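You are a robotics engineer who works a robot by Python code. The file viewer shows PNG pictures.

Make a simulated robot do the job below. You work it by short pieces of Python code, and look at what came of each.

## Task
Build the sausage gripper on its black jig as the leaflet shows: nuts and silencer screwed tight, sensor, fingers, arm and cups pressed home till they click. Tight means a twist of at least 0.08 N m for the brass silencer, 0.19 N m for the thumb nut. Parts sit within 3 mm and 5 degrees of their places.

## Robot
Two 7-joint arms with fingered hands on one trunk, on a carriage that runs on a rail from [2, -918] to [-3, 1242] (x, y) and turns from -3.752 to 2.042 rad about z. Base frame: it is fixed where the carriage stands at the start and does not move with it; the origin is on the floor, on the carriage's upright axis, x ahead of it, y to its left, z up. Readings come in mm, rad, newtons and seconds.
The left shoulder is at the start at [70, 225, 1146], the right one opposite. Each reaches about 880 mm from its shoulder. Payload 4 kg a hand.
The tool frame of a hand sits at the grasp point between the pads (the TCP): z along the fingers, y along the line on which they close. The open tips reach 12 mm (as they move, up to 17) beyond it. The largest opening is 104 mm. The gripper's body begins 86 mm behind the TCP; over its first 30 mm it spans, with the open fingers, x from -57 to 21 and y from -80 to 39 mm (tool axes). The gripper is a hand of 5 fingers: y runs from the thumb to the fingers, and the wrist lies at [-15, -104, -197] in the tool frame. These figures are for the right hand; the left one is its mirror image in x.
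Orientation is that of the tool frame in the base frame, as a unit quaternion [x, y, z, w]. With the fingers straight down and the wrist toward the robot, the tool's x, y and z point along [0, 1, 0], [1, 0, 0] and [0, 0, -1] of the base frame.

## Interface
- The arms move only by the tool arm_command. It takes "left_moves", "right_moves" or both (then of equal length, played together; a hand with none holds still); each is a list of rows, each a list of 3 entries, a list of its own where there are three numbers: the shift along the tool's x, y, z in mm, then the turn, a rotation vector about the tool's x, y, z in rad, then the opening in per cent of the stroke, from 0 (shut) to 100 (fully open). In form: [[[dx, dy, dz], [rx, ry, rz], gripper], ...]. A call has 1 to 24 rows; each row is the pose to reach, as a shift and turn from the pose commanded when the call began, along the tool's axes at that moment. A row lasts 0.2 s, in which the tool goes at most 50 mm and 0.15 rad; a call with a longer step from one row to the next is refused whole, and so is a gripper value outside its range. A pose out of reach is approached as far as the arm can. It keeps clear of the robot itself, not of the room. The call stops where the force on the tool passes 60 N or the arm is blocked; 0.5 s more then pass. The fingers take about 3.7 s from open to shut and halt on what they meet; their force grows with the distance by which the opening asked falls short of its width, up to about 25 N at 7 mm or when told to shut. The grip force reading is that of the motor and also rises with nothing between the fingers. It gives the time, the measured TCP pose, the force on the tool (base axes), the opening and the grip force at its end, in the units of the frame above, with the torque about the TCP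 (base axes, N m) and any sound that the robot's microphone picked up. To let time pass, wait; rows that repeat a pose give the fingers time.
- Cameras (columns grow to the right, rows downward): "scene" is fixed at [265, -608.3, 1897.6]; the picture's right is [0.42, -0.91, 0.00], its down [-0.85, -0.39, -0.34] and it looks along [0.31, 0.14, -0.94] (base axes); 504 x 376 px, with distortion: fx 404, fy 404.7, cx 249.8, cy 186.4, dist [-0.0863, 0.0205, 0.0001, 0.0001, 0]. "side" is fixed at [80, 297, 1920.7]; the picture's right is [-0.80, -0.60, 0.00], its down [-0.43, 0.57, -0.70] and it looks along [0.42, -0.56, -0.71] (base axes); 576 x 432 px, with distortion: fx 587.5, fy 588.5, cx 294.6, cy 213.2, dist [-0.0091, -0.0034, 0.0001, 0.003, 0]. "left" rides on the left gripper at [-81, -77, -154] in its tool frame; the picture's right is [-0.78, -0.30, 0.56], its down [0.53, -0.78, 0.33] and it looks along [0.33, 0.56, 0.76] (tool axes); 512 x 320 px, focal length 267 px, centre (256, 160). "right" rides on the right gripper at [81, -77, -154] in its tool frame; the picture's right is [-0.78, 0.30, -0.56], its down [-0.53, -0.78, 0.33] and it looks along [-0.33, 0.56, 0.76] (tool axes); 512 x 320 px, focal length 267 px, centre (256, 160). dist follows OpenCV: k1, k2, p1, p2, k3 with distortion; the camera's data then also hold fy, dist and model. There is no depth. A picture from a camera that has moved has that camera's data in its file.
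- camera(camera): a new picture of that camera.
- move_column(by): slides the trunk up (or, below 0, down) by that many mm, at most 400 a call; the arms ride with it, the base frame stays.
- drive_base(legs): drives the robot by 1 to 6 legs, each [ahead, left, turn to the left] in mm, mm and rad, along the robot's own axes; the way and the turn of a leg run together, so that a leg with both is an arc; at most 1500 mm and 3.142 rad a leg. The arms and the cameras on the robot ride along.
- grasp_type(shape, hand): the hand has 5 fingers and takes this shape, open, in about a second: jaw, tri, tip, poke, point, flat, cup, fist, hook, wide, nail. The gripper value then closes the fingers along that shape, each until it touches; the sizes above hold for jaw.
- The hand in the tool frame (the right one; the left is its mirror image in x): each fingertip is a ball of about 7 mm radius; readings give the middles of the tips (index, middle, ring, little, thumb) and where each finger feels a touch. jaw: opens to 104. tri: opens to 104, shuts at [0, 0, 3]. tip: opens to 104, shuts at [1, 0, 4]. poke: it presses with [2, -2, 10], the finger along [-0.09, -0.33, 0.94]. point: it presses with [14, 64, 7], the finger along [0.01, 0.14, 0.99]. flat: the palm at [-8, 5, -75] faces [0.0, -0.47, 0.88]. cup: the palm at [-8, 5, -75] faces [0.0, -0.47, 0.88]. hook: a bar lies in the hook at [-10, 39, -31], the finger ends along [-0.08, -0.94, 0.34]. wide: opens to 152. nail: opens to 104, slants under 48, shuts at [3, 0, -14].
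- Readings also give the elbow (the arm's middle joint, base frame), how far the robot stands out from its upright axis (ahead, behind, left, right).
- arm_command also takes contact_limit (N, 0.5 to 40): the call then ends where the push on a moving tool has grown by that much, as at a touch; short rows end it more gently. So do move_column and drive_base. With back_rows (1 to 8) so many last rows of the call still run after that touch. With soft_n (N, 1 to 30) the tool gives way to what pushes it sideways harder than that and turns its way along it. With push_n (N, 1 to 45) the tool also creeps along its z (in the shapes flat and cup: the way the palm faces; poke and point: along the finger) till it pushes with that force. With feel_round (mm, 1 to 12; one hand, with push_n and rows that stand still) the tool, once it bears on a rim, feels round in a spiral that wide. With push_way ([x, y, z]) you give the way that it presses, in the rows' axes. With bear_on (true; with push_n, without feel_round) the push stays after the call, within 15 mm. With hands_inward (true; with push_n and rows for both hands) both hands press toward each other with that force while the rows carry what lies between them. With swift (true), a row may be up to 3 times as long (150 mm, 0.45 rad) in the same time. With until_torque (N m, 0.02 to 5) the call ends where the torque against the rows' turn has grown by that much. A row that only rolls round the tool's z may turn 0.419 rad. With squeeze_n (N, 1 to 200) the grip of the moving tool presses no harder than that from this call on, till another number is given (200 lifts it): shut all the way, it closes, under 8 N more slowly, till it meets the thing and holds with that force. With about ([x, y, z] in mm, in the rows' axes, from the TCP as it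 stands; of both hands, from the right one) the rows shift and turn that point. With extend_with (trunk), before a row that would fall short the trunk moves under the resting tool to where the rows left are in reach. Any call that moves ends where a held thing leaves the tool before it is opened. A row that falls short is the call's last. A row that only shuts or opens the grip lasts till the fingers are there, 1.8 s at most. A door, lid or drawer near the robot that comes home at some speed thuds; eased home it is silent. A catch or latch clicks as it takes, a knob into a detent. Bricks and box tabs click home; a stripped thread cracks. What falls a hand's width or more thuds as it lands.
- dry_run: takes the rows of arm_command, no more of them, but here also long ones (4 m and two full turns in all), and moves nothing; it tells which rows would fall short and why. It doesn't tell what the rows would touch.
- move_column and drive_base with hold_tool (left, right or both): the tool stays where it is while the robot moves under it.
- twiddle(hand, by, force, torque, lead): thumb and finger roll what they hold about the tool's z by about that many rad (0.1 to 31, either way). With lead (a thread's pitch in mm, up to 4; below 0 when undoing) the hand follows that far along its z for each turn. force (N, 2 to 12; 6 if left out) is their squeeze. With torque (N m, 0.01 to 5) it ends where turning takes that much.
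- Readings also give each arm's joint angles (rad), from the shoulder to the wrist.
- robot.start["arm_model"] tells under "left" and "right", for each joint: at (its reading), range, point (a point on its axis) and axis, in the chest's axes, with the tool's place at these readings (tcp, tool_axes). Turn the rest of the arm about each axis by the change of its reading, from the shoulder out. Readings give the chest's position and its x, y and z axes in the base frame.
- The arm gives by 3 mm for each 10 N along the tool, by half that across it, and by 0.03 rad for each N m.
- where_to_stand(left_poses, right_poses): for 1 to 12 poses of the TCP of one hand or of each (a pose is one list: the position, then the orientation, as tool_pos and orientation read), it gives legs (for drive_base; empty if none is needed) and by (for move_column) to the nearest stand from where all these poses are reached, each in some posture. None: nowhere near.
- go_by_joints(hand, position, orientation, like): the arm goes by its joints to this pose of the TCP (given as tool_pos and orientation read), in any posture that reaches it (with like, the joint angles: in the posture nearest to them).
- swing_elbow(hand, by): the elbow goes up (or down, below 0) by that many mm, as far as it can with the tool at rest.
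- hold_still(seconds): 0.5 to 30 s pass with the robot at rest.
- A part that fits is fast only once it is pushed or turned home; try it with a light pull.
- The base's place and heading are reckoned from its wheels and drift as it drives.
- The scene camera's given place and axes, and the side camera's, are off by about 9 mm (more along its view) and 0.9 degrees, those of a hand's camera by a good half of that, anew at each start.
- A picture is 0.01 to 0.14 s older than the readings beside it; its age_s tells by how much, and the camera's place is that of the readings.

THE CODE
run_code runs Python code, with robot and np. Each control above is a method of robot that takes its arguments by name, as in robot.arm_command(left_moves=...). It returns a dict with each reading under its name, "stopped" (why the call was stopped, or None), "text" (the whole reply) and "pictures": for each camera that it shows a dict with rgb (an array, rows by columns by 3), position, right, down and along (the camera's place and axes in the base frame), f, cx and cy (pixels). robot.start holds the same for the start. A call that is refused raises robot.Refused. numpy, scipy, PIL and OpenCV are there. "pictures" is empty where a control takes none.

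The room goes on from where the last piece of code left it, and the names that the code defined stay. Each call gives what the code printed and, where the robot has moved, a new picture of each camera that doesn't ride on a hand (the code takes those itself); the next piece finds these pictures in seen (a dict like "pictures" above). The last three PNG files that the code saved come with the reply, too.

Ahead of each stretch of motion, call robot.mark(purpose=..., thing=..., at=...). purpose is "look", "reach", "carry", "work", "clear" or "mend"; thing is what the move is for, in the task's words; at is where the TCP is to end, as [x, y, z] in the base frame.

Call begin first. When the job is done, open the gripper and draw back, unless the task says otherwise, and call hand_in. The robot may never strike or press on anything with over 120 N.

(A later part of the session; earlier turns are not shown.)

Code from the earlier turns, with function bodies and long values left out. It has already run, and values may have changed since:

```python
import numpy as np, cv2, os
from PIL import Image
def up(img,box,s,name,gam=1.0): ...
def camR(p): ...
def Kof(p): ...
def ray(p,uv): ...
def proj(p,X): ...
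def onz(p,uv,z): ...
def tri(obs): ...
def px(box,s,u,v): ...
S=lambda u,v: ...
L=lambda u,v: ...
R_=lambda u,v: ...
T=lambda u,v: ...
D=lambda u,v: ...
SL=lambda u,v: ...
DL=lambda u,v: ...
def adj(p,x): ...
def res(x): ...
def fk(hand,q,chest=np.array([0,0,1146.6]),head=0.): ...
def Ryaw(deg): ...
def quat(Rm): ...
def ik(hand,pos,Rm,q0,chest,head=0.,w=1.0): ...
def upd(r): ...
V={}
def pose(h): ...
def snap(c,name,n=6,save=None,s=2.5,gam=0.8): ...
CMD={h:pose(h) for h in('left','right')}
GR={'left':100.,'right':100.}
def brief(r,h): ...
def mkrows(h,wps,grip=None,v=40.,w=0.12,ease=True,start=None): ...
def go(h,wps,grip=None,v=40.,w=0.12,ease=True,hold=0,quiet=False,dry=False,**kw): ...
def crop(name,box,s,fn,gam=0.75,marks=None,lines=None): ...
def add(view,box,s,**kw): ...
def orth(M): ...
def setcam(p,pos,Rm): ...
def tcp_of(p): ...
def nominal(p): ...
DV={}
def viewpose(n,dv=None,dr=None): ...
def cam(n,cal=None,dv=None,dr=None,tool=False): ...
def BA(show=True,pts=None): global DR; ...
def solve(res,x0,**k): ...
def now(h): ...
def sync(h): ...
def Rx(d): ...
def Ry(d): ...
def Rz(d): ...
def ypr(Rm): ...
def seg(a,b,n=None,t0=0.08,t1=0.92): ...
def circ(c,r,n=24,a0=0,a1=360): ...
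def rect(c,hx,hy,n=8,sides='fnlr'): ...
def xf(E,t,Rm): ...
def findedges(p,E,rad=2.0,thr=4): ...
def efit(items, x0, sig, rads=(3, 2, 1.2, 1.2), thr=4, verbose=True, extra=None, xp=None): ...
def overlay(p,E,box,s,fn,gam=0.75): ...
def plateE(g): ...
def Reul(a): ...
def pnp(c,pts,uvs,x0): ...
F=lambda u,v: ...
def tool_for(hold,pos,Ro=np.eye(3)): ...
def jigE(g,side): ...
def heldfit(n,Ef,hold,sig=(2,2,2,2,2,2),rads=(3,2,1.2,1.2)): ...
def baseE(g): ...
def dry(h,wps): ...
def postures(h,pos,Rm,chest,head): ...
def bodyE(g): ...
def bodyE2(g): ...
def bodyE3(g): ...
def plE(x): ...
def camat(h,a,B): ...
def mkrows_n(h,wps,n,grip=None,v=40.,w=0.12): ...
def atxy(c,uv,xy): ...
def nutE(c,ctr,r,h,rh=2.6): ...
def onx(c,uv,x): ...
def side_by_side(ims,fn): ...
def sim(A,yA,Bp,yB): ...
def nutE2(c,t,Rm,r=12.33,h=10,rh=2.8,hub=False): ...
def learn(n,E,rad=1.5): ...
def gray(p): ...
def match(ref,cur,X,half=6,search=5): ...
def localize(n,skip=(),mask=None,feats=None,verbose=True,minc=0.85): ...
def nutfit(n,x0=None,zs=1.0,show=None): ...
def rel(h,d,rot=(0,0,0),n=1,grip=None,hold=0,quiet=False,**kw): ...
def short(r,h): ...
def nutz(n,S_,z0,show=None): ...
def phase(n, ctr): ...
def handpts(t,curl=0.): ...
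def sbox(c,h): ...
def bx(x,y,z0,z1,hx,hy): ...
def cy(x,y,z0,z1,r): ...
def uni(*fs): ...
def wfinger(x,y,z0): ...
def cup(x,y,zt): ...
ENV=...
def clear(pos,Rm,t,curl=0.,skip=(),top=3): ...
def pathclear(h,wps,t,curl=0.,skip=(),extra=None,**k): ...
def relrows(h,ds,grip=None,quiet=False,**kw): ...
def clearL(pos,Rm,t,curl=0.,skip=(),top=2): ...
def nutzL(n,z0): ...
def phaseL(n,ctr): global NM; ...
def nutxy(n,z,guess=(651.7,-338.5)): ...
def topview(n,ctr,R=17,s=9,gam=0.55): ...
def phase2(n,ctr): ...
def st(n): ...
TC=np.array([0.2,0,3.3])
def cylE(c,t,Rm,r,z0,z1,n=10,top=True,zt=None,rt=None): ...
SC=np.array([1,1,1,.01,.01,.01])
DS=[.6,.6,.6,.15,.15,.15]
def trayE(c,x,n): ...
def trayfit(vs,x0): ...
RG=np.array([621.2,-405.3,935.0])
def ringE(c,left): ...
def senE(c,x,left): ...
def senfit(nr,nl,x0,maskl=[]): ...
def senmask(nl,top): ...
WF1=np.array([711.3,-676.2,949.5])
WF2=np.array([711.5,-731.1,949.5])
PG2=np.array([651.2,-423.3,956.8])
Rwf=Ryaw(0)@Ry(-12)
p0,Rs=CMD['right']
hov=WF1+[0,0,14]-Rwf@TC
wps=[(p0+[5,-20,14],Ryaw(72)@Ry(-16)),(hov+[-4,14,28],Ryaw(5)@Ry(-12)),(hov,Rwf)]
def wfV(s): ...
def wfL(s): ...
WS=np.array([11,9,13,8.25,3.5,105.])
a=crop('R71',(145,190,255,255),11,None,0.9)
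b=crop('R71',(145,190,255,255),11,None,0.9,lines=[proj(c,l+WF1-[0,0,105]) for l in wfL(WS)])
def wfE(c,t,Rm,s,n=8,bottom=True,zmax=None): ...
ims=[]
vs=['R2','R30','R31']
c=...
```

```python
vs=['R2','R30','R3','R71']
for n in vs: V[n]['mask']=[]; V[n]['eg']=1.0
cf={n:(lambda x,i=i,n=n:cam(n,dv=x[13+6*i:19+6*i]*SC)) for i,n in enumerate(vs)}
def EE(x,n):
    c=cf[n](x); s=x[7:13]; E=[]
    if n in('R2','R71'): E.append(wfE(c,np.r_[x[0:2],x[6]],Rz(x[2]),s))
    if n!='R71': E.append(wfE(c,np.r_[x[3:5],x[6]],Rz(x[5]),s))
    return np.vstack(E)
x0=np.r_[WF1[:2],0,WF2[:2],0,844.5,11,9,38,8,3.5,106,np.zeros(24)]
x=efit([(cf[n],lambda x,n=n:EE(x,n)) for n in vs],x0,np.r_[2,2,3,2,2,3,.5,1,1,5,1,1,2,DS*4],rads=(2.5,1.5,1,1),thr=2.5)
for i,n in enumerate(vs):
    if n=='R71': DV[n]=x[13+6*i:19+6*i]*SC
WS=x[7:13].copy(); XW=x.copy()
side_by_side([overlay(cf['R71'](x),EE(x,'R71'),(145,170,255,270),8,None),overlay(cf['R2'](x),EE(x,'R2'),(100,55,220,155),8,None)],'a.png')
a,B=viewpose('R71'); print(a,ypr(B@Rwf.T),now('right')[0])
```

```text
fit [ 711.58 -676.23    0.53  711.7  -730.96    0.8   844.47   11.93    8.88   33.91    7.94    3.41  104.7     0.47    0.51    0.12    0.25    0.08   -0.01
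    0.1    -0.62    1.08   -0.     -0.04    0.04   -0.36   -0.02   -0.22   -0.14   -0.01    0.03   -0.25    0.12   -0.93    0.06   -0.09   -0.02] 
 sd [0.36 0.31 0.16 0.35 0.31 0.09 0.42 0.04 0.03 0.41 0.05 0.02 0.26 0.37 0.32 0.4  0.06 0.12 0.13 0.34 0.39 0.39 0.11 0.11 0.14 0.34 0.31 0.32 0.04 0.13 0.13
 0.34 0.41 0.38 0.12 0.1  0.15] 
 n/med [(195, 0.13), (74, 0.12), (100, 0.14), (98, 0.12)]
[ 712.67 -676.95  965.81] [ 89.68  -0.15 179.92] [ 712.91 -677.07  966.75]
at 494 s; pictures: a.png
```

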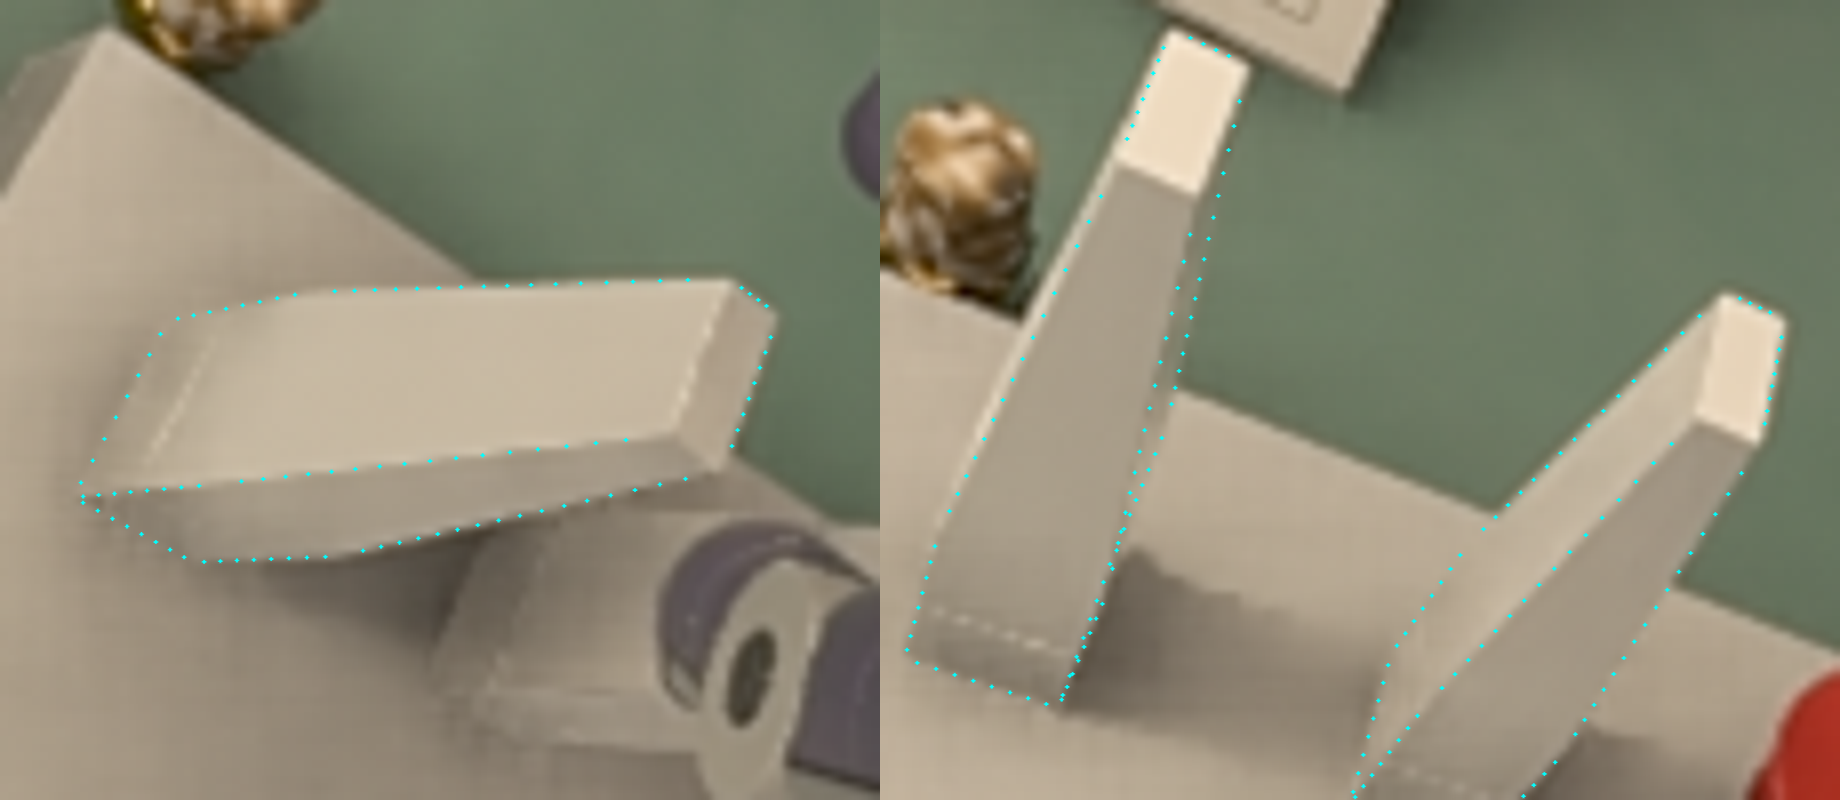

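```python
WF1=np.r_[XW[0:2],949.3]; WF2=np.r_[XW[3:5],949.3]
def wfinger(x,y,z0): return uni(*[bx(x,y,z0,z0+34+71*s,12-4*max(0,s-.06),9-5.5*max(0,s-.06)) for s in np.linspace(0,1,13)])
ENV['wf1']=wfinger(WF1[0],WF1[1],844.5); ENV['wf2']=wfinger(WF2[0],WF2[1],844.5)
CMD['right']=viewpose('R71')
Rg=Rz(0.5)@Rwf
tg=WF1-[0,0,16]-Rg@TC
r=go('right',[(tg+[0,0,20],Rg),(tg,Rg)],v=8,hold=1,quiet=True,contact_limit=4)
def wffit(n,t0,e0=(0,0,0),sig=(2,2,2,2,2,2),mask=None,fn='a.png',box=(140,160,280,275),rads=(3,2,1,1),bottom=True):
    V[n]['mask']=mask or []; V[n]['eg']=1.0; c=cam(n)
    f=lambda x:wfE(c,x[:3]-Reul(x[3:6])@[0,0,89],Reul(x[3:6]),WS,bottom=bottom)
    x=efit([(c,f)],np.r_[t0,e0],sig,rads=rads,thr=2.5)
    a,B=viewpose(n); print('grip point in tool',B.T@(x[:3]-a),'bottom',x[:3]-Reul(x[3:6])@[0,0,89])
    overlay(c,f(x),box,8,fn); return x
snap('right','R72'); x=wffit('R72',WF1-[0,0,16],(0.5,0,0),(2,2,.7,.3,.2,.2))
```

```text
stopped: None | err [-0.07 -0.37  2.63] [-0.18  0.23  0.13]
fit [ 712.11 -676.56  933.55    0.54   -0.15   -0.13] 
 sd [0.19 0.27 0.31 0.19 0.08 0.1 ] 
 n/med [(98, 0.13)]
grip point in tool [0.44 0.8  4.88] bottom [ 712.34 -676.76  844.55]
at 495 s; pictures: scene, side, a.png
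```

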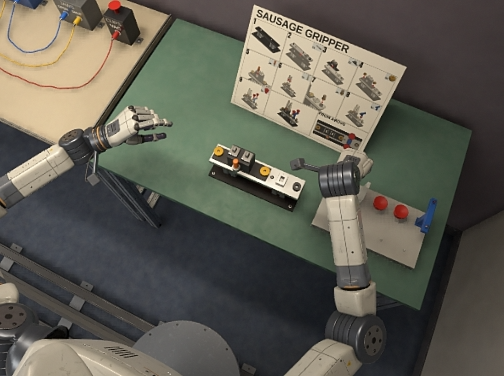

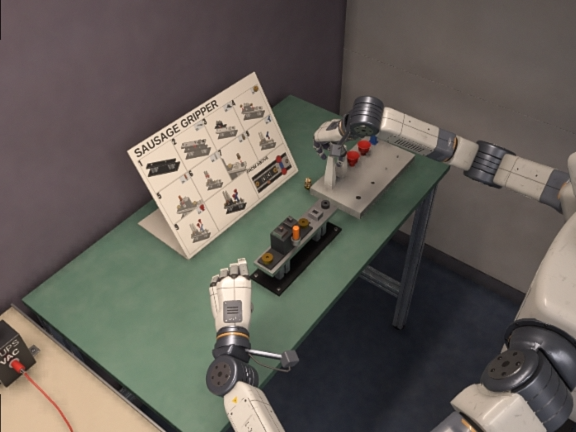

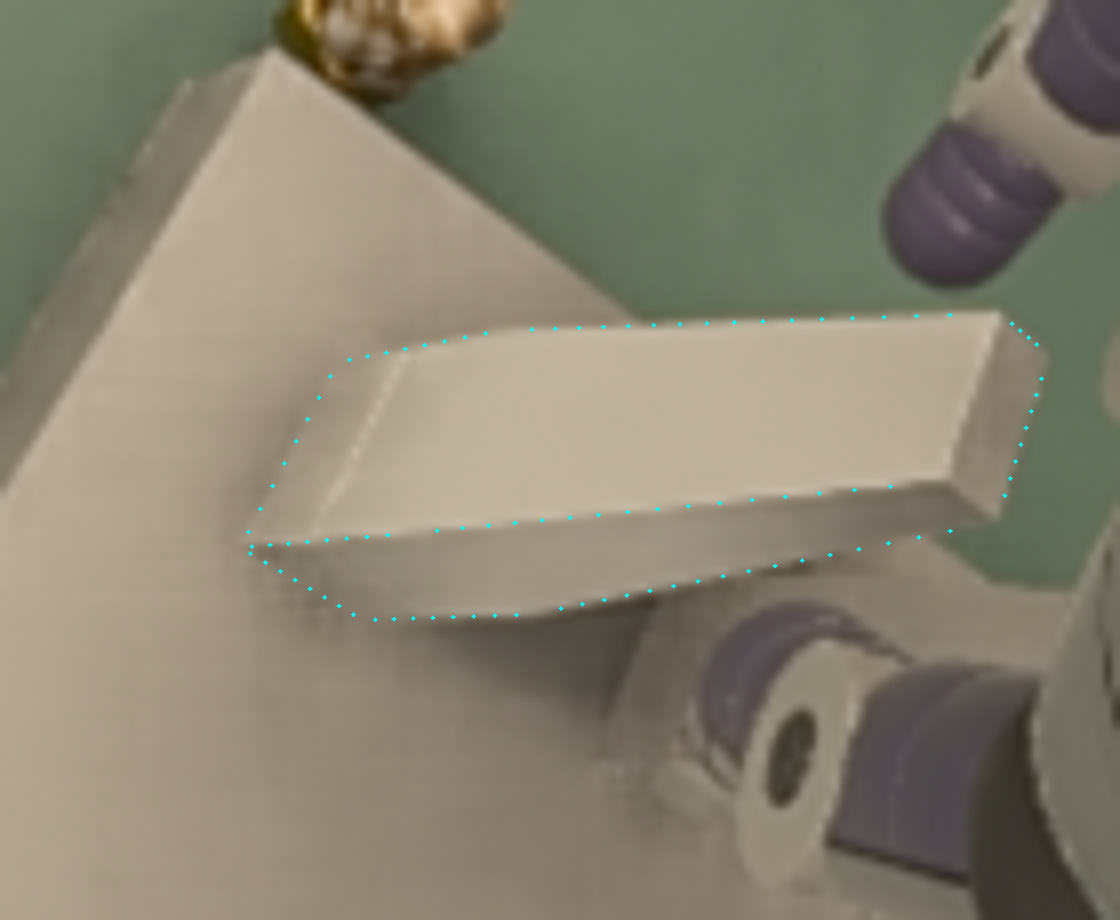

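```python
r=relrows('right',[[0.6,0,-1.0]]*5,grip=0,squeeze_n=11)
snap('right','R73'); x=wffit('R73',x[:3],(0.5,0,0),(2,2,.7,2,2,2),mask=[[(218,228),(236,222),(252,232),(280,225),(280,275),(218,275)]])
```

```text
time: 496.9 | tool_pos: [711.1, -675.2, 937.3] | force: [0.1, 0.2, -1.1] | mean force: [0.12, 0.25, 0.12] | moment: [0.01, -0.01, -0.03] | opening: 13.6 | grip_force: 11.0 | shape: tip | fingertips: [[0.8, 11.6, 3.8], [-8.2, -3.9, -50.1], [-24.2, -8.4, -58.2], [-35.2, -8.3, -64.6], [-0.2, -15.4, 3.4]] | touch: [[1.1, 7.5, 4.5], -, -, -, [-0.3, -10.1, 2.8]]
fit [ 710.25 -675.94  932.95    1.8    -0.08   -0.16] 
 sd [0.25 0.35 0.4  0.26 0.1  0.14] 
 n/med [(82, 0.12)]
grip point in tool [-0.08 -0.95  4.32] bottom [ 710.38 -676.19  843.95]
at 497 s; pictures: scene, side, a.png
```

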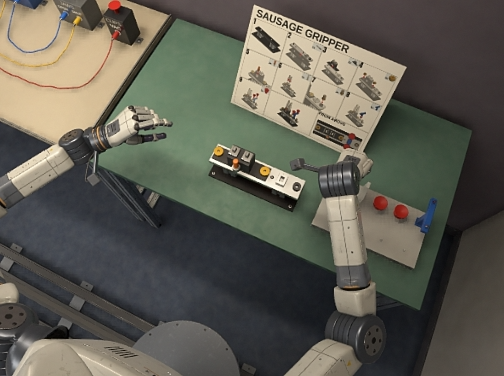

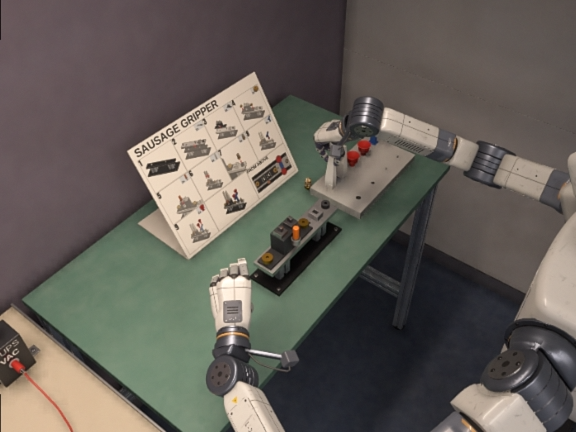

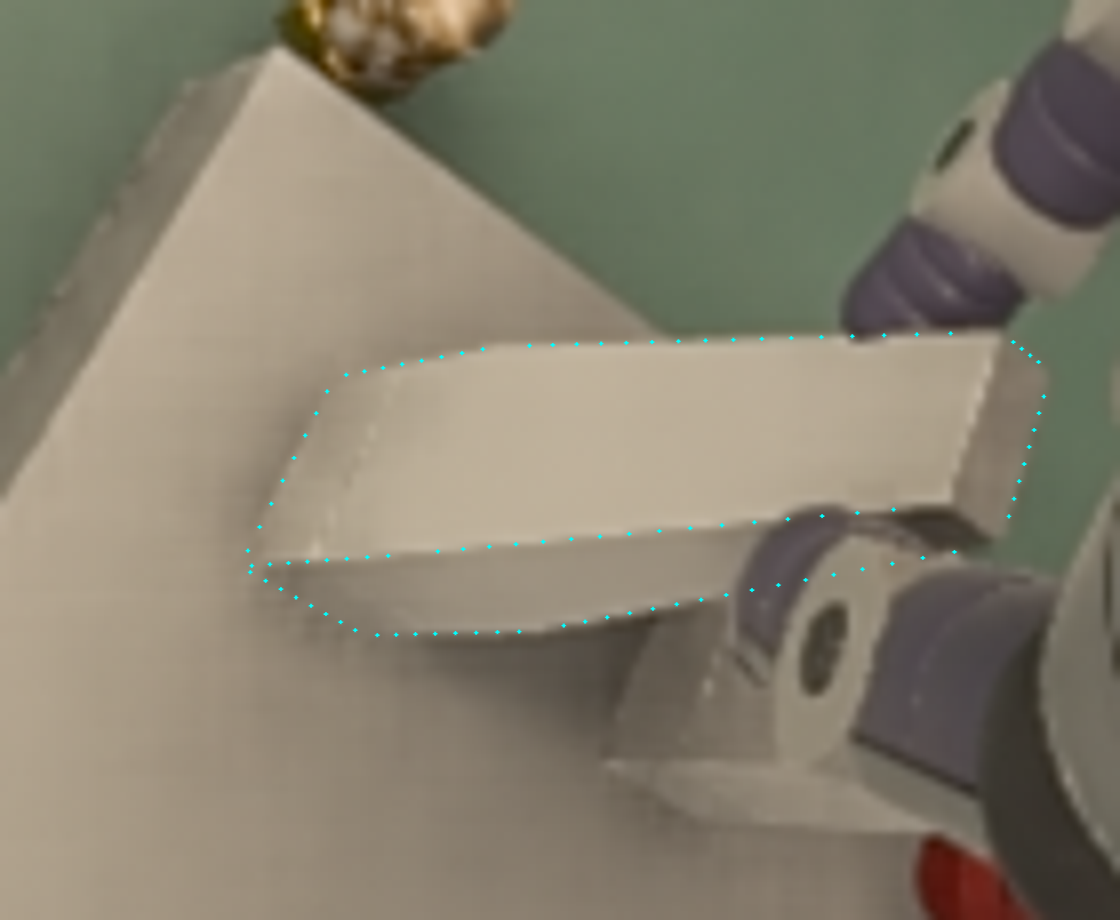

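```python
a,B=viewpose('R73'); Ro=Reul(x[3:6]); HW=(B.T@(x[:3]-Ro@[0,0,89]-a),B.T@Ro)
Rb=Rz(-0.3)
pe,Re=tool_for(HW,PG2,Rb); print(pe,HW)
robot.mark(purpose='carry',thing='first white finger',at=pe.tolist())
sync('right'); p0,Rs=CMD['right']
r=go('right',[(p0+[0,0,25],Rs),(p0+[-8,50,105],Rs),(pe+[4,-22,34],Re),(pe+[0,0,21],Re)],v=25,hold=2,quiet=True); short(r,'right')
WM=[[(224,226),(238,220),(254,222),(280,225),(280,275),(218,275)]]
snap('right','R74'); snap('left','L74'); DV['L74']=DV['L61']
a,B=viewpose('R74'); x=wffit('R74',a+B@[0,-1,4.3],(0,0,0),(1,1,.7,2,2,2),mask=WM,box=(120,160,280,275))
crop('L74',(325,90,435,220),8,'b.png');
```

```text
[ 652.2  -422.35 1050.  ] (array([18.44, -0.34, 91.37]), array([[ 0.02,  0.98, -0.21],
       [ 1.  , -0.02, -0.01],
       [-0.01, -0.21, -0.98]]))
stopped: None | err [-2.6   0.15 -1.3 ] [0.08 0.06 0.45]
time: 500.4 | tool_pos: [649.6, -422.2, 1069.7] | force: [-0.2, -0.5, -0.1] | mean force: [-0.08, 0.07, -0.53] | moment: [0.01, -0.02, -0.05] | opening: 13.0 | grip_force: 10.9 | shape: tip | fingertips: [[0.8, 11.6, 3.8], [-9.6, -3.0, -58.5], [-24.3, -4.7, -65.9], [-37.4, -5.7, -69.4], [-0.2, -15.4, 3.4]] | touch: [[1.6, 7.8, 4.1], -, -, -, [0.0, -10.1, 3.3]]
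fit [ 648.61 -422.74 1065.62    0.75    0.09    0.25] 
 sd [0.24 0.34 0.39 0.26 0.11 0.13] 
 n/med [(81, 0.12)]
grip point in tool [ 0.13 -1.26  4.2 ] bottom [ 648.47 -422.35  976.63]
at 500 s; pictures: scene, side, a.png, b.png
```

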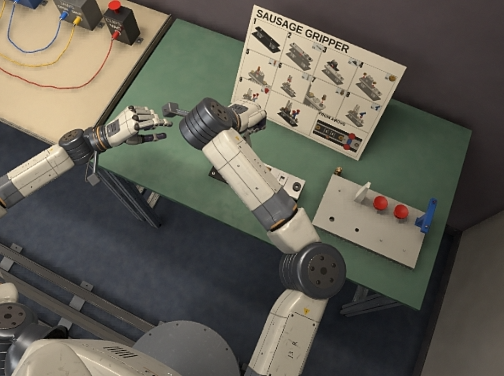

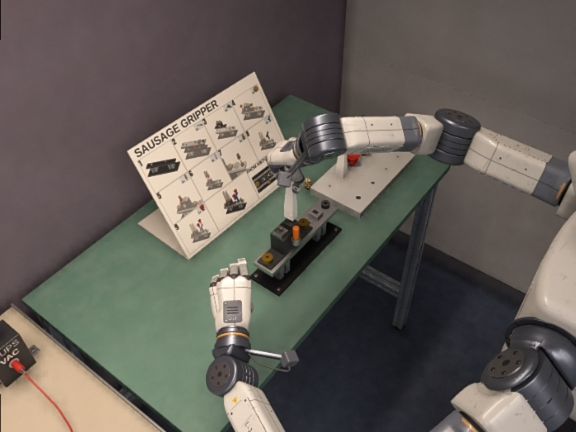

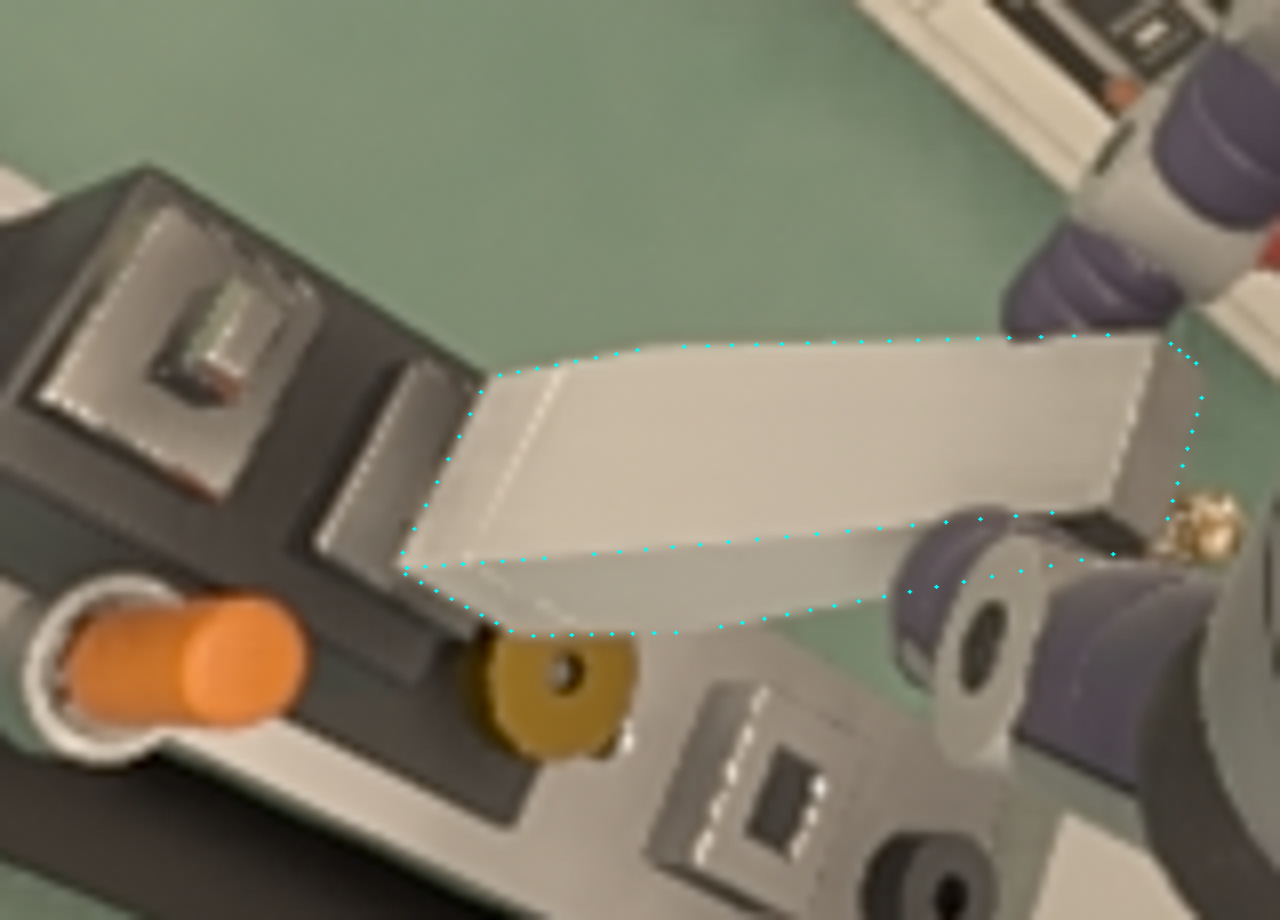

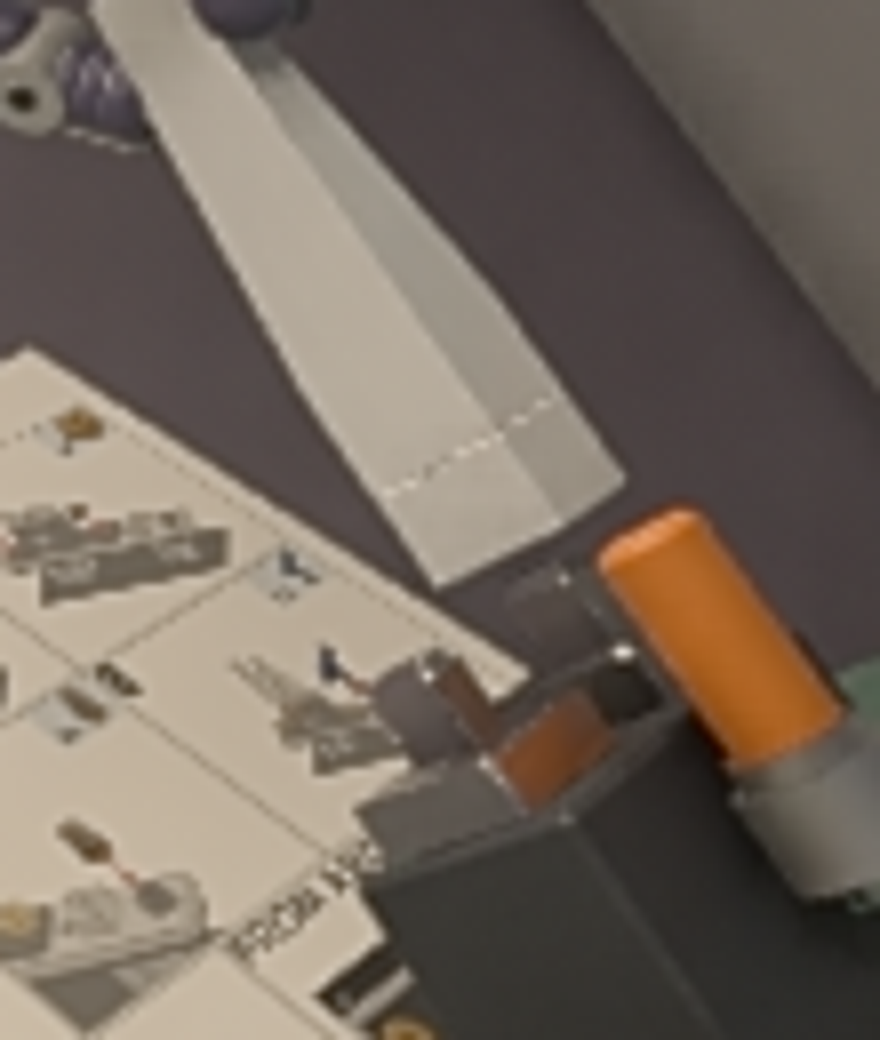

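```python
print(RG)
cr=cam('R74'); cl=cam('L74')
print(onz(cr,px((120,160),8,42,398),956.8),onz(cr,px((120,160),8,170,208),956.8),onz(cr,px((120,160),8,222,496),956.8),onz(cr,px((120,160),8,325,298),956.8),onz(cr,px((120,160),8,320,548),956.8),onz(cr,px((120,160),8,418,362),956.8))
print(onz(cr,px((120,160),8,148,166),946.4))
```

```text
[ 621.2 -405.3  935. ]
[ 639.15 -376.2   956.8 ] [ 664.45 -377.04  956.8 ] [ 639.19 -399.29  956.8 ] [ 665.03 -398.43  956.8 ] [ 639.35 -412.75  956.8 ] [ 664.33 -412.79  956.8 ]
[ 670.98 -374.91  946.4 ]
at 500 s; pictures: none, as the robot has not moved
```

```python
BC=np.array([651.3,-405.3,0]); Rb=Rz(-0.3)
def blkE(c,left,g,jaw2=True,jaw1=True):
    bx_,by_,bz,jx,jy,jz=g
    if left:
        E=[seg((bx_,by_,915),(bx_,by_,bz),12),seg((-bx_,by_,900),(-bx_,by_,bz),10),seg((-bx_,by_,bz),(bx_,by_,bz),8),seg((jx,18+jy,bz+1),(jx,18+jy,jz),4),seg((-jx,18+jy,bz+1),(-jx,18+jy,jz),4),seg((-jx,18-jy,bz+1),(-jx,18-jy,jz),4)]
    else:
        E=[seg((bx_,by_,bz),(bx_,-12,bz),14),seg((bx_,by_,915),(bx_,by_,bz),6)]
        if jaw1: E+=[rect((0,18,jz),jx,jy,8,'nr')]
        if jaw2: E+=[seg((-jx,-18+jy,jz),(-jx,-18-jy+3,jz),8)]
    E=xf(np.vstack(E),BC,Rb)
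    if left: return np.vstack([E,cylE(c,RG,np.eye(3),6,3,33,10,top=False)])
    d=c['position']-RG; a=np.degrees(np.arctan2(d[1],d[0]))
    return np.vstack([E,circ(RG,11,20,a-120,a+120),circ(RG+[0,0,36],6,10,a+100,a+260),cylE(c,RG,np.eye(3),6,8,34,6,top=False)])
def wf2fit(nr,nl,b0,g0,gs=.3,maskr=None,maskl=None,fn='a.png',**k):
    V[nr]['mask']=WM+(maskr or []); V[nl]['mask']=maskl or []; V[nr]['eg']=V[nl]['eg']=0.8
    cr=lambda x:cam(nr,dv=x[6:12]*SC); cl=lambda x:cam(nl,dv=x[12:18]*SC)
    fr=lambda x:np.vstack([blkE(cr(x),0,x[18:],**k),wfE(cr(x),x[:3],Reul(x[3:6]),WS)])
    fl=lambda x:np.vstack([blkE(cl(x),1,x[18:]),wfE(cl(x),x[:3],Reul(x[3:6]),WS,zmax=72)])
    xi=np.r_[b0,0,0,0,np.zeros(6),DV[nl]/SC,g0]; xp=xi.copy()
    x=efit([(cr,fr),(cl,fl)],xi,np.r_[3,3,3,3,3,3,DS,np.array(DS)*.5,np.ones(6)*gs],rads=(2.5,1.5,1,1),thr=2.5,verbose=False)
    DV[nr]=x[6:12]*SC; DV[nl]=x[12:18]*SC
    print('bottom',x[:3],'ypr',x[3:6],'\n dv',x[6:18],'\n g',x[18:])
    side_by_side([overlay(cr(x),fr(x),(110,170,230,280),8,None),overlay(cl(x),fl(x),(335,115,445,225),8,None)],fn)
    return x
GB=np.array([20,30,946.4,13,11,956.8])
x=wf2fit('R74','L74',[648.5,-422.4,976.6],GB,gs=.5)
```

```text
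bottom [ 648.21 -421.34  976.05] ypr [0.74 0.1  0.16] 
 dv [-0.13  1.   -0.75 -0.09  0.14  0.05  0.64  0.25 -0.44  0.12 -0.06  0.04] 
 g [ 19.74  31.07 945.89  12.86  11.11 956.68]
at 500 s; pictures: a.png
```

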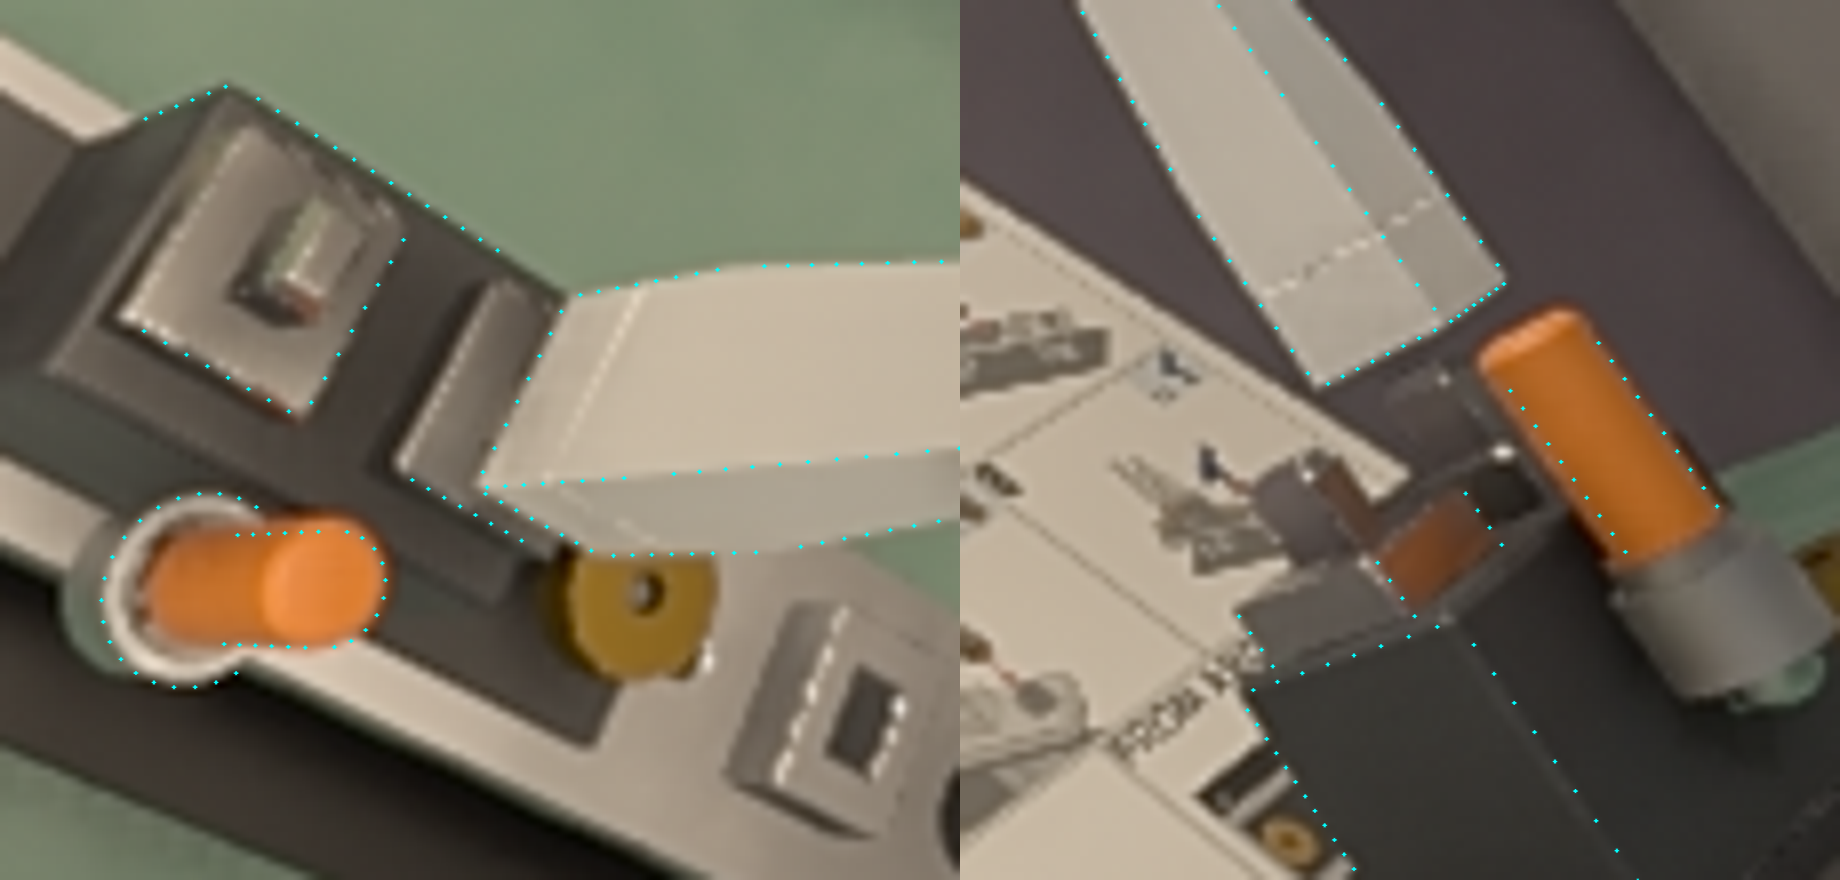

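```python
def blkE(c,left,g,jaw2=True,jaw1=True):
    bx_,by_,bz,jx,jy,jz=g
    if left:
        E=[seg((bx_,by_,915),(bx_,by_,bz),12),seg((-bx_,by_,900),(-bx_,by_,bz),10),seg((jx,18+jy,bz+1),(jx,18+jy,jz),4),seg((-jx,18+jy,bz+1),(-jx,18+jy,jz),4),seg((-jx,18-jy,bz+1),(-jx,18-jy,jz),4)]
        if jaw1: E+=[seg((6,22,958),(6,22,968),5),seg((-6,14,958),(-6,14,968),5)]
    else:
        E=[seg((bx_,by_,bz),(bx_,-12,bz),14),seg((bx_,by_,915),(bx_,by_,bz),6),seg((-bx_,by_,bz),(-bx_,12,bz),6),seg((-bx_,by_,bz),(bx_,by_,bz),10)]
        if jaw1: E+=[rect((0,18,jz),jx,jy,8,'nrl')]
        if jaw2: E+=[seg((-jx,-18+jy,jz),(-jx,-18-jy+3,jz),8),rect((0,-18,jz),jx,jy,8,'l')]
    E=xf(np.vstack(E),BC,Rb)
    if left: return np.vstack([E,cylE(c,RG,np.eye(3),7,3,33,10,top=False)])
    d=c['position']-RG; a=np.degrees(np.arctan2(d[1],d[0]))
    return np.vstack([E,circ(RG,11,20,a-120,a+120),cylE(c,RG,np.eye(3),7,8,34,6,top=False)])
GB=np.array([20,32,946.4,13,11,956.6]); DV['L74']=DV['L61']
x=wf2fit('R74','L74',[648.5,-422.4,976.6],GB,gs=.5); print(DV['L61']/SC)
```

```text
bottom [ 647.57 -421.47  976.11] ypr [0.73 0.09 0.24] 
 dv [-0.8   0.74 -0.67  0.05  0.05 -0.04 -0.11  0.17 -0.42  0.07  0.02  0.03] 
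 g [ 18.98  31.44 946.44  12.94  11.81 955.16]
[-0.11  0.04 -0.69  0.09  0.02 -0.01]
at 500 s; pictures: a.png
```

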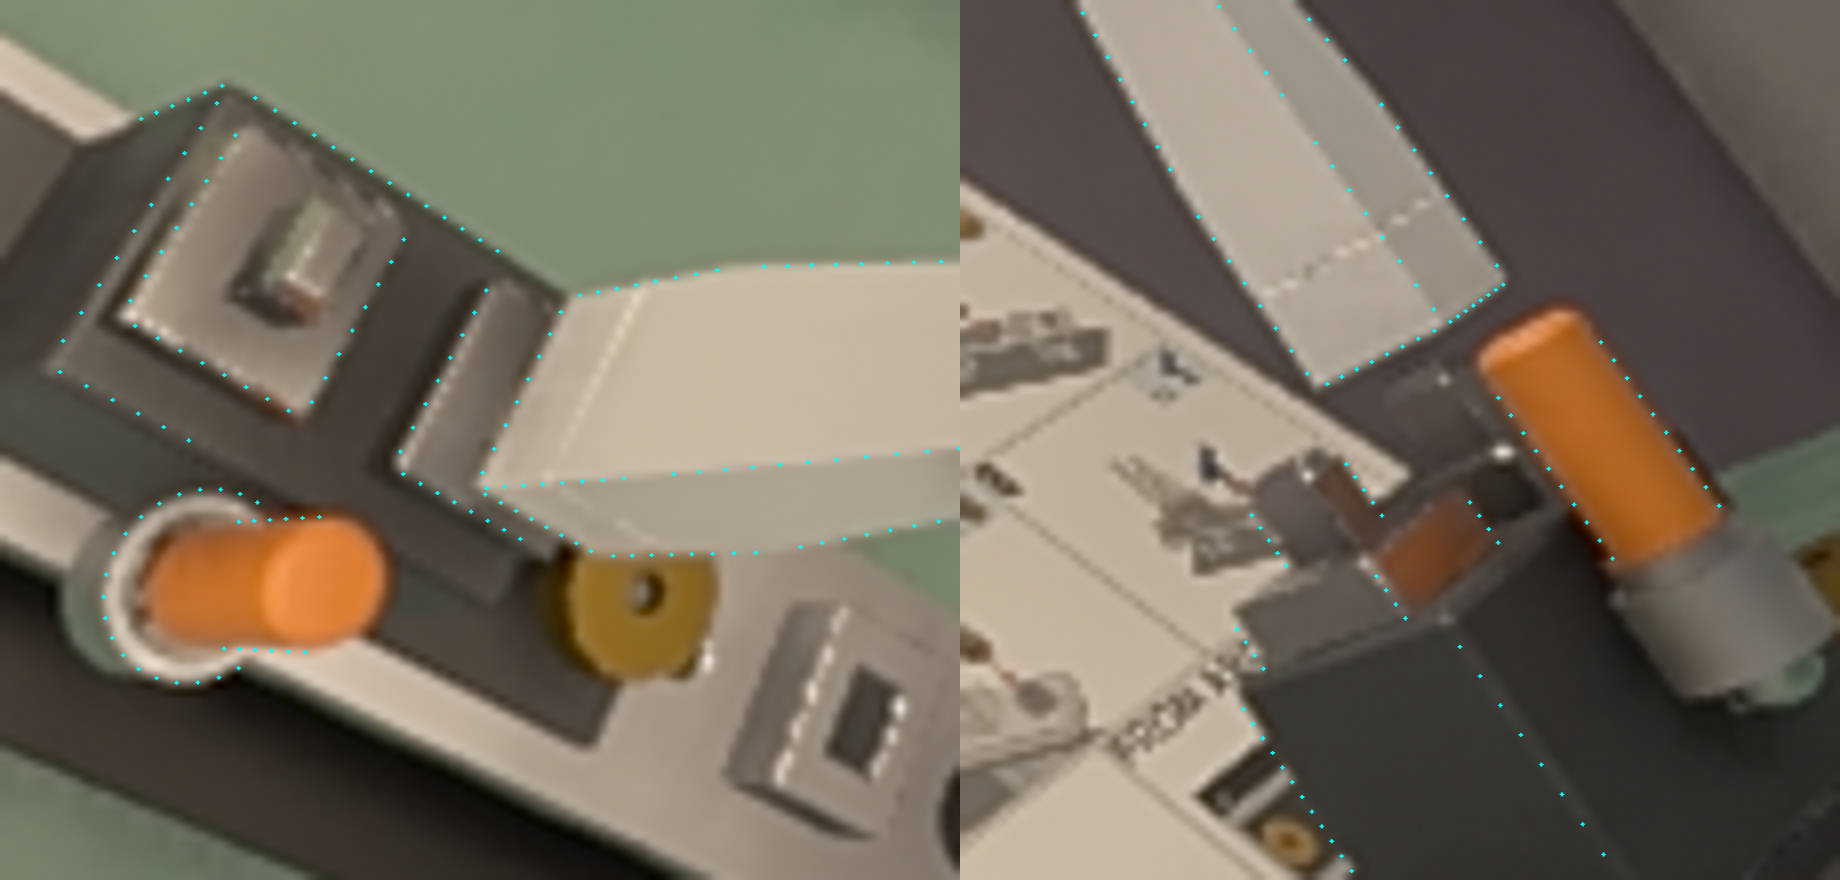

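```python
GB=np.array([19.2,31.2,946.4,13,11.3,956.2])
r=rel('right',[3.5,-1.85,-3.6],rot=(0,0,-0.9),n=3,hold=1)
snap('right','R75'); snap('left','L75'); DV['L75']=DV['L61']
x=wf2fit('R75','L75',[651.2,-423.3,972.5],GB,gs=.2)
```

```text
time: 501.2 | tool_pos: [654.5, -426.3, 1065.5] | force: [0.5, -0.1, 0.0] | moment: [0.01, 0.01, 0.02] | opening: 12.2 | grip_force: 10.8 | shape: tip | fingertips: [[0.8, 11.6, 3.8], [-9.6, -3.0, -58.5], [-24.9, -4.6, -64.6], [-37.4, -5.7, -69.4], [1.5, -14.4, 2.9]] | touch: [[1.1, 8.0, 3.8], -, -, -, [0.8, -10.6, 3.5]]
bottom [ 651.75 -421.75  972.68] ypr [-2.79 -0.4   0.09] 
 dv [-1.74  1.51  0.24  0.28 -0.06 -0.08 -0.65  0.16 -0.92  0.08  0.1  -0.04] 
 g [ 19.06  31.22 946.4   13.08  11.74 956.  ]
at 501 s; pictures: scene, side, a.png
```

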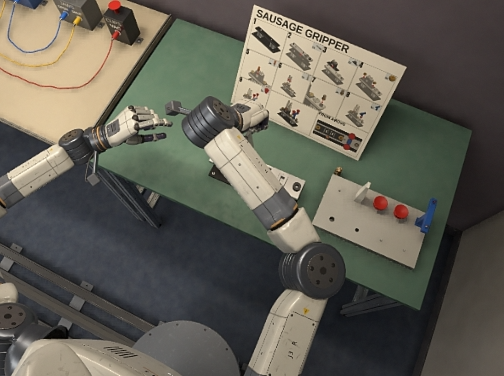

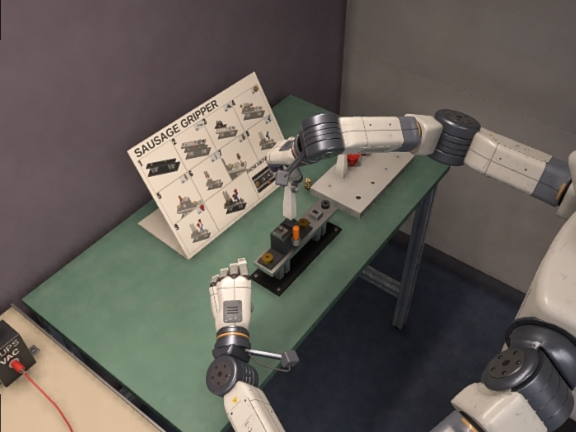

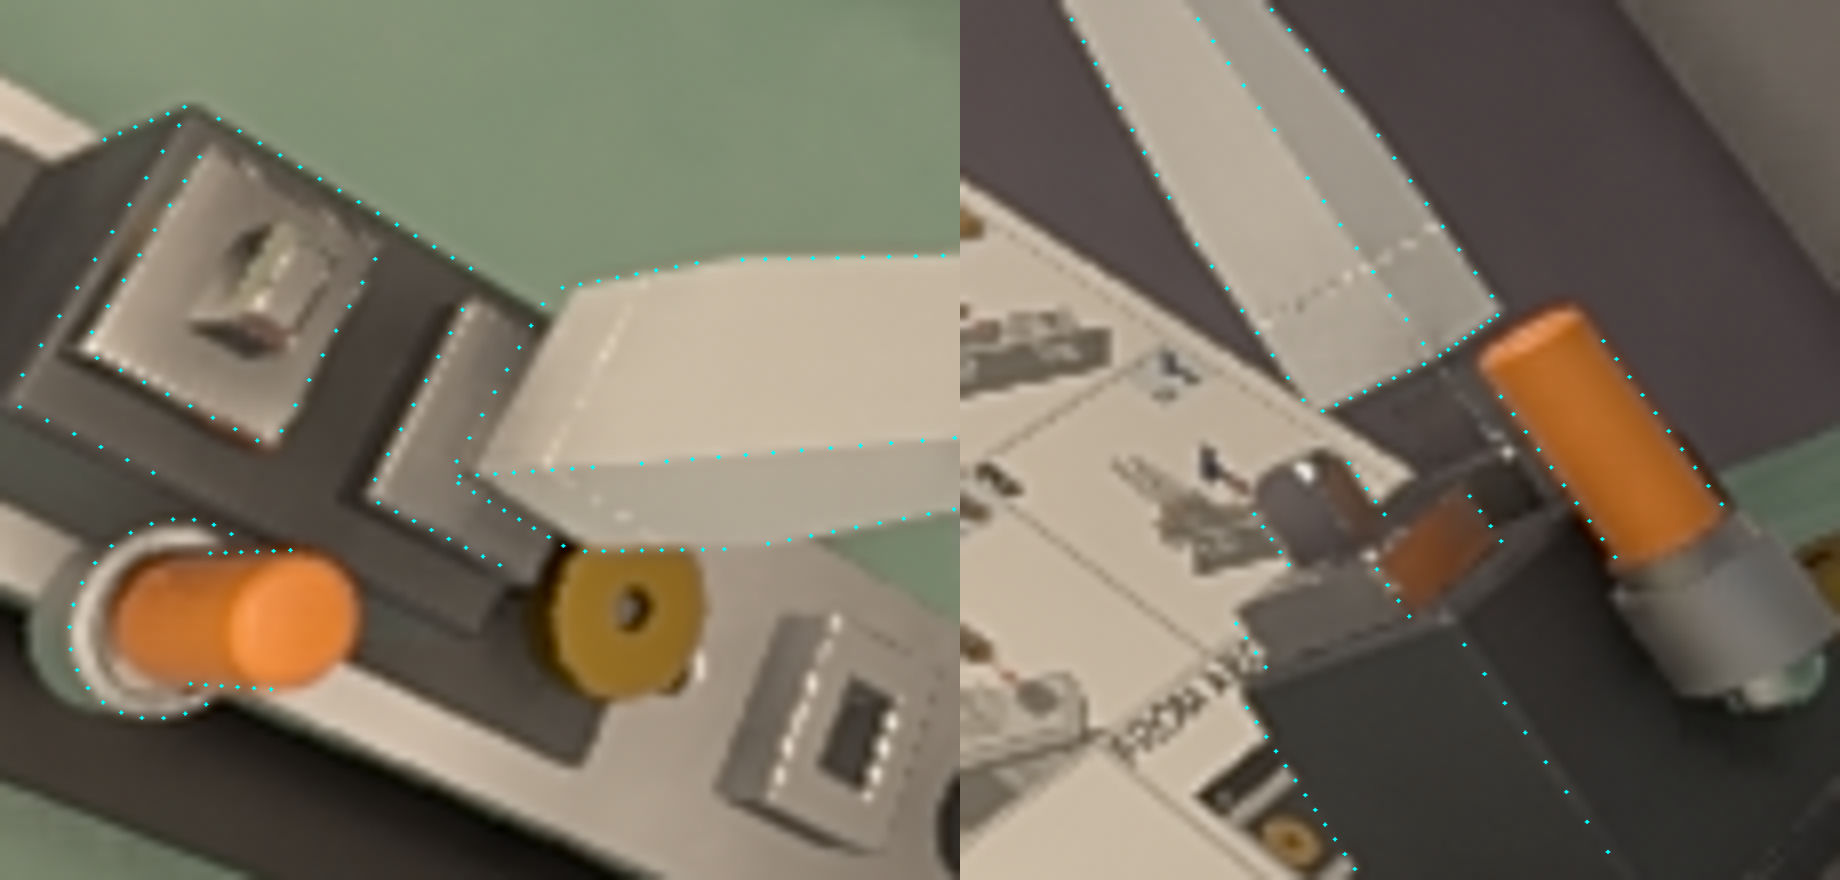

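```python
def wf2fit(nr,nl,g0=None,gs=.2,maskr=None,maskl=None,fn='a.png',gp=(0.2,-1,4.3),e0=(0,0,0),**k):
    g0=GB if g0 is None else g0
    V[nr]['mask']=WM+(maskr or []); V[nl]['mask']=maskl or []; V[nr]['eg']=V[nl]['eg']=0.8
    c1=lambda x:cam(nr,dv=x*SC)
    d=efit([(c1,lambda x:blkE(c1(x),0,g0,**k))],np.zeros(6),DS,rads=(3,2,1.2,1),thr=2.5,verbose=False)
    c=c1(d); a,B=viewpose(nr,dv=d*SC)
    f=lambda x:wfE(c,x[:3]-Reul(x[3:6])@[0,0,89],Reul(x[3:6]),WS)
    w=efit([(c,f)],np.r_[a+B@gp,e0],(1,1,.7,2,2,2),rads=(4,3,2,1,1),thr=2.5,verbose=False)
    b0=w[:3]-Reul(w[3:6])@[0,0,89]; print('right only',b0,w[3:],'gp',B.T@(w[:3]-a),'dv',d)
    cr=lambda x:cam(nr,dv=x[6:12]*SC); cl=lambda x:cam(nl,dv=x[12:18]*SC)
    fr=lambda x:np.vstack([blkE(cr(x),0,x[18:],**k),wfE(cr(x),x[:3],Reul(x[3:6]),WS)])
    fl=lambda x:np.vstack([blkE(cl(x),1,x[18:],**k),wfE(cl(x),x[:3],Reul(x[3:6]),WS,zmax=72)])
    xi=np.r_[b0,w[3:],d,DV['L61']/SC,g0]; xp=xi.copy(); xp[6:12]=0
    x=efit([(cr,fr),(cl,fl)],xi,np.r_[3,3,3,3,3,3,DS,np.array(DS)*.5,np.ones(6)*gs],xp=xp,rads=(2,1.5,1,1),thr=2.5,verbose=False)
    DV[nr]=x[6:12]*SC; DV[nl]=x[12:18]*SC
    print('bottom',x[:3],'ypr',x[3:6],'\n dv',x[6:18],'\n g',x[18:])
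    side_by_side([overlay(cr(x),fr(x),(110,170,280,280),7,None),overlay(cl(x),fl(x),(325,115,445,225),7,None)],fn)
    return x
x=wf2fit('R74','L74'); x=wf2fit('R75','L75')
```

```text
right only [ 647.49 -421.52  976.91] [0.69 0.12 0.3 ] gp [ 0.21 -1.34  4.07] dv [-0.86  0.64  0.17  0.11  0.08 -0.01]
bottom [ 647.65 -421.66  976.13] ypr [0.73 0.12 0.26] 
 dv [-0.7   0.58 -0.61  0.01  0.11 -0.04 -0.12  0.17 -0.39  0.07  0.02  0.01] 
 g [ 18.98  31.22 946.46  13.06  11.75 955.81]
right only [ 653.26 -423.91  973.24] [-3.04 -0.12  0.48] gp [ 0.51 -0.94  3.95] dv [-1.44  1.61  0.2   0.19  0.09 -0.04]
bottom [ 653.26 -423.92  972.85] ypr [-2.84 -0.18  0.42] 
 dv [-1.43  1.56 -0.35  0.16  0.08 -0.09 -0.57 -0.15 -0.56  0.06  0.06 -0.03] 
 g [ 18.95  31.3  946.47  13.01  11.76 955.86]
at 501 s; pictures: none, as the robot has not moved
```

```python
def rr(h,ds,rot=(0,0,0),grip=None,quiet=False,**kw):
    p,Rm=pose(h); g=GR[h] if grip is None else grip
    r=upd(robot.arm_command(**{h+'_moves':[[(Rm.T@np.array(d,float)).tolist(),(Rm.T@np.radians(rot)).tolist(),float(g)] for d in ds]},**kw)); GR[h]=g; CMD[h]=pose(h)
    if not quiet: short(r,h)
    return r
r=rr('right',[[-2.0,.5,0],[-2.0,.5,-0.5]]+[[-2.0,.5,-z] for z in (1.5,2.5,3.5,4.5,5.5,6.5)],rot=(0,0,2.2),contact_limit=2)
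snap('right','R76'); snap('left','L76'); x=wf2fit('R76','L76')
```

```text
time: 503.3 | tool_pos: [650.9, -425.0, 1062.5] | force: [-0.2, -0.6, -0.4] | moment: [-0.01, -0.02, -0.02] | opening: 12.1 | grip_force: 10.9 | shape: tip | fingertips: [[0.8, 11.6, 3.8], [-9.6, -3.0, -58.5], [-24.9, -4.6, -64.6], [-37.4, -5.7, -69.4], [1.5, -14.4, 2.9]] | touch: [[1.6, 7.9, 4.6], -, -, -, [1.3, -10.0, 2.6]]
right only [ 650.08 -422.88  968.39] [-0.53 -0.13  0.49] gp [ 0.49 -0.93  4.  ] dv [-0.7   1.31 -0.48  0.08  0.16  0.03]
bottom [ 650.16 -423.04  967.61] ypr [-0.3  -0.13  0.57] 
 dv [-0.77  1.21 -1.05  0.09  0.06 -0.05 -0.58 -0.08 -0.49  0.05  0.05 -0.04] 
 g [ 19.07  31.24 946.44  13.08  11.75 955.92]
at 503 s; pictures: scene, side
```

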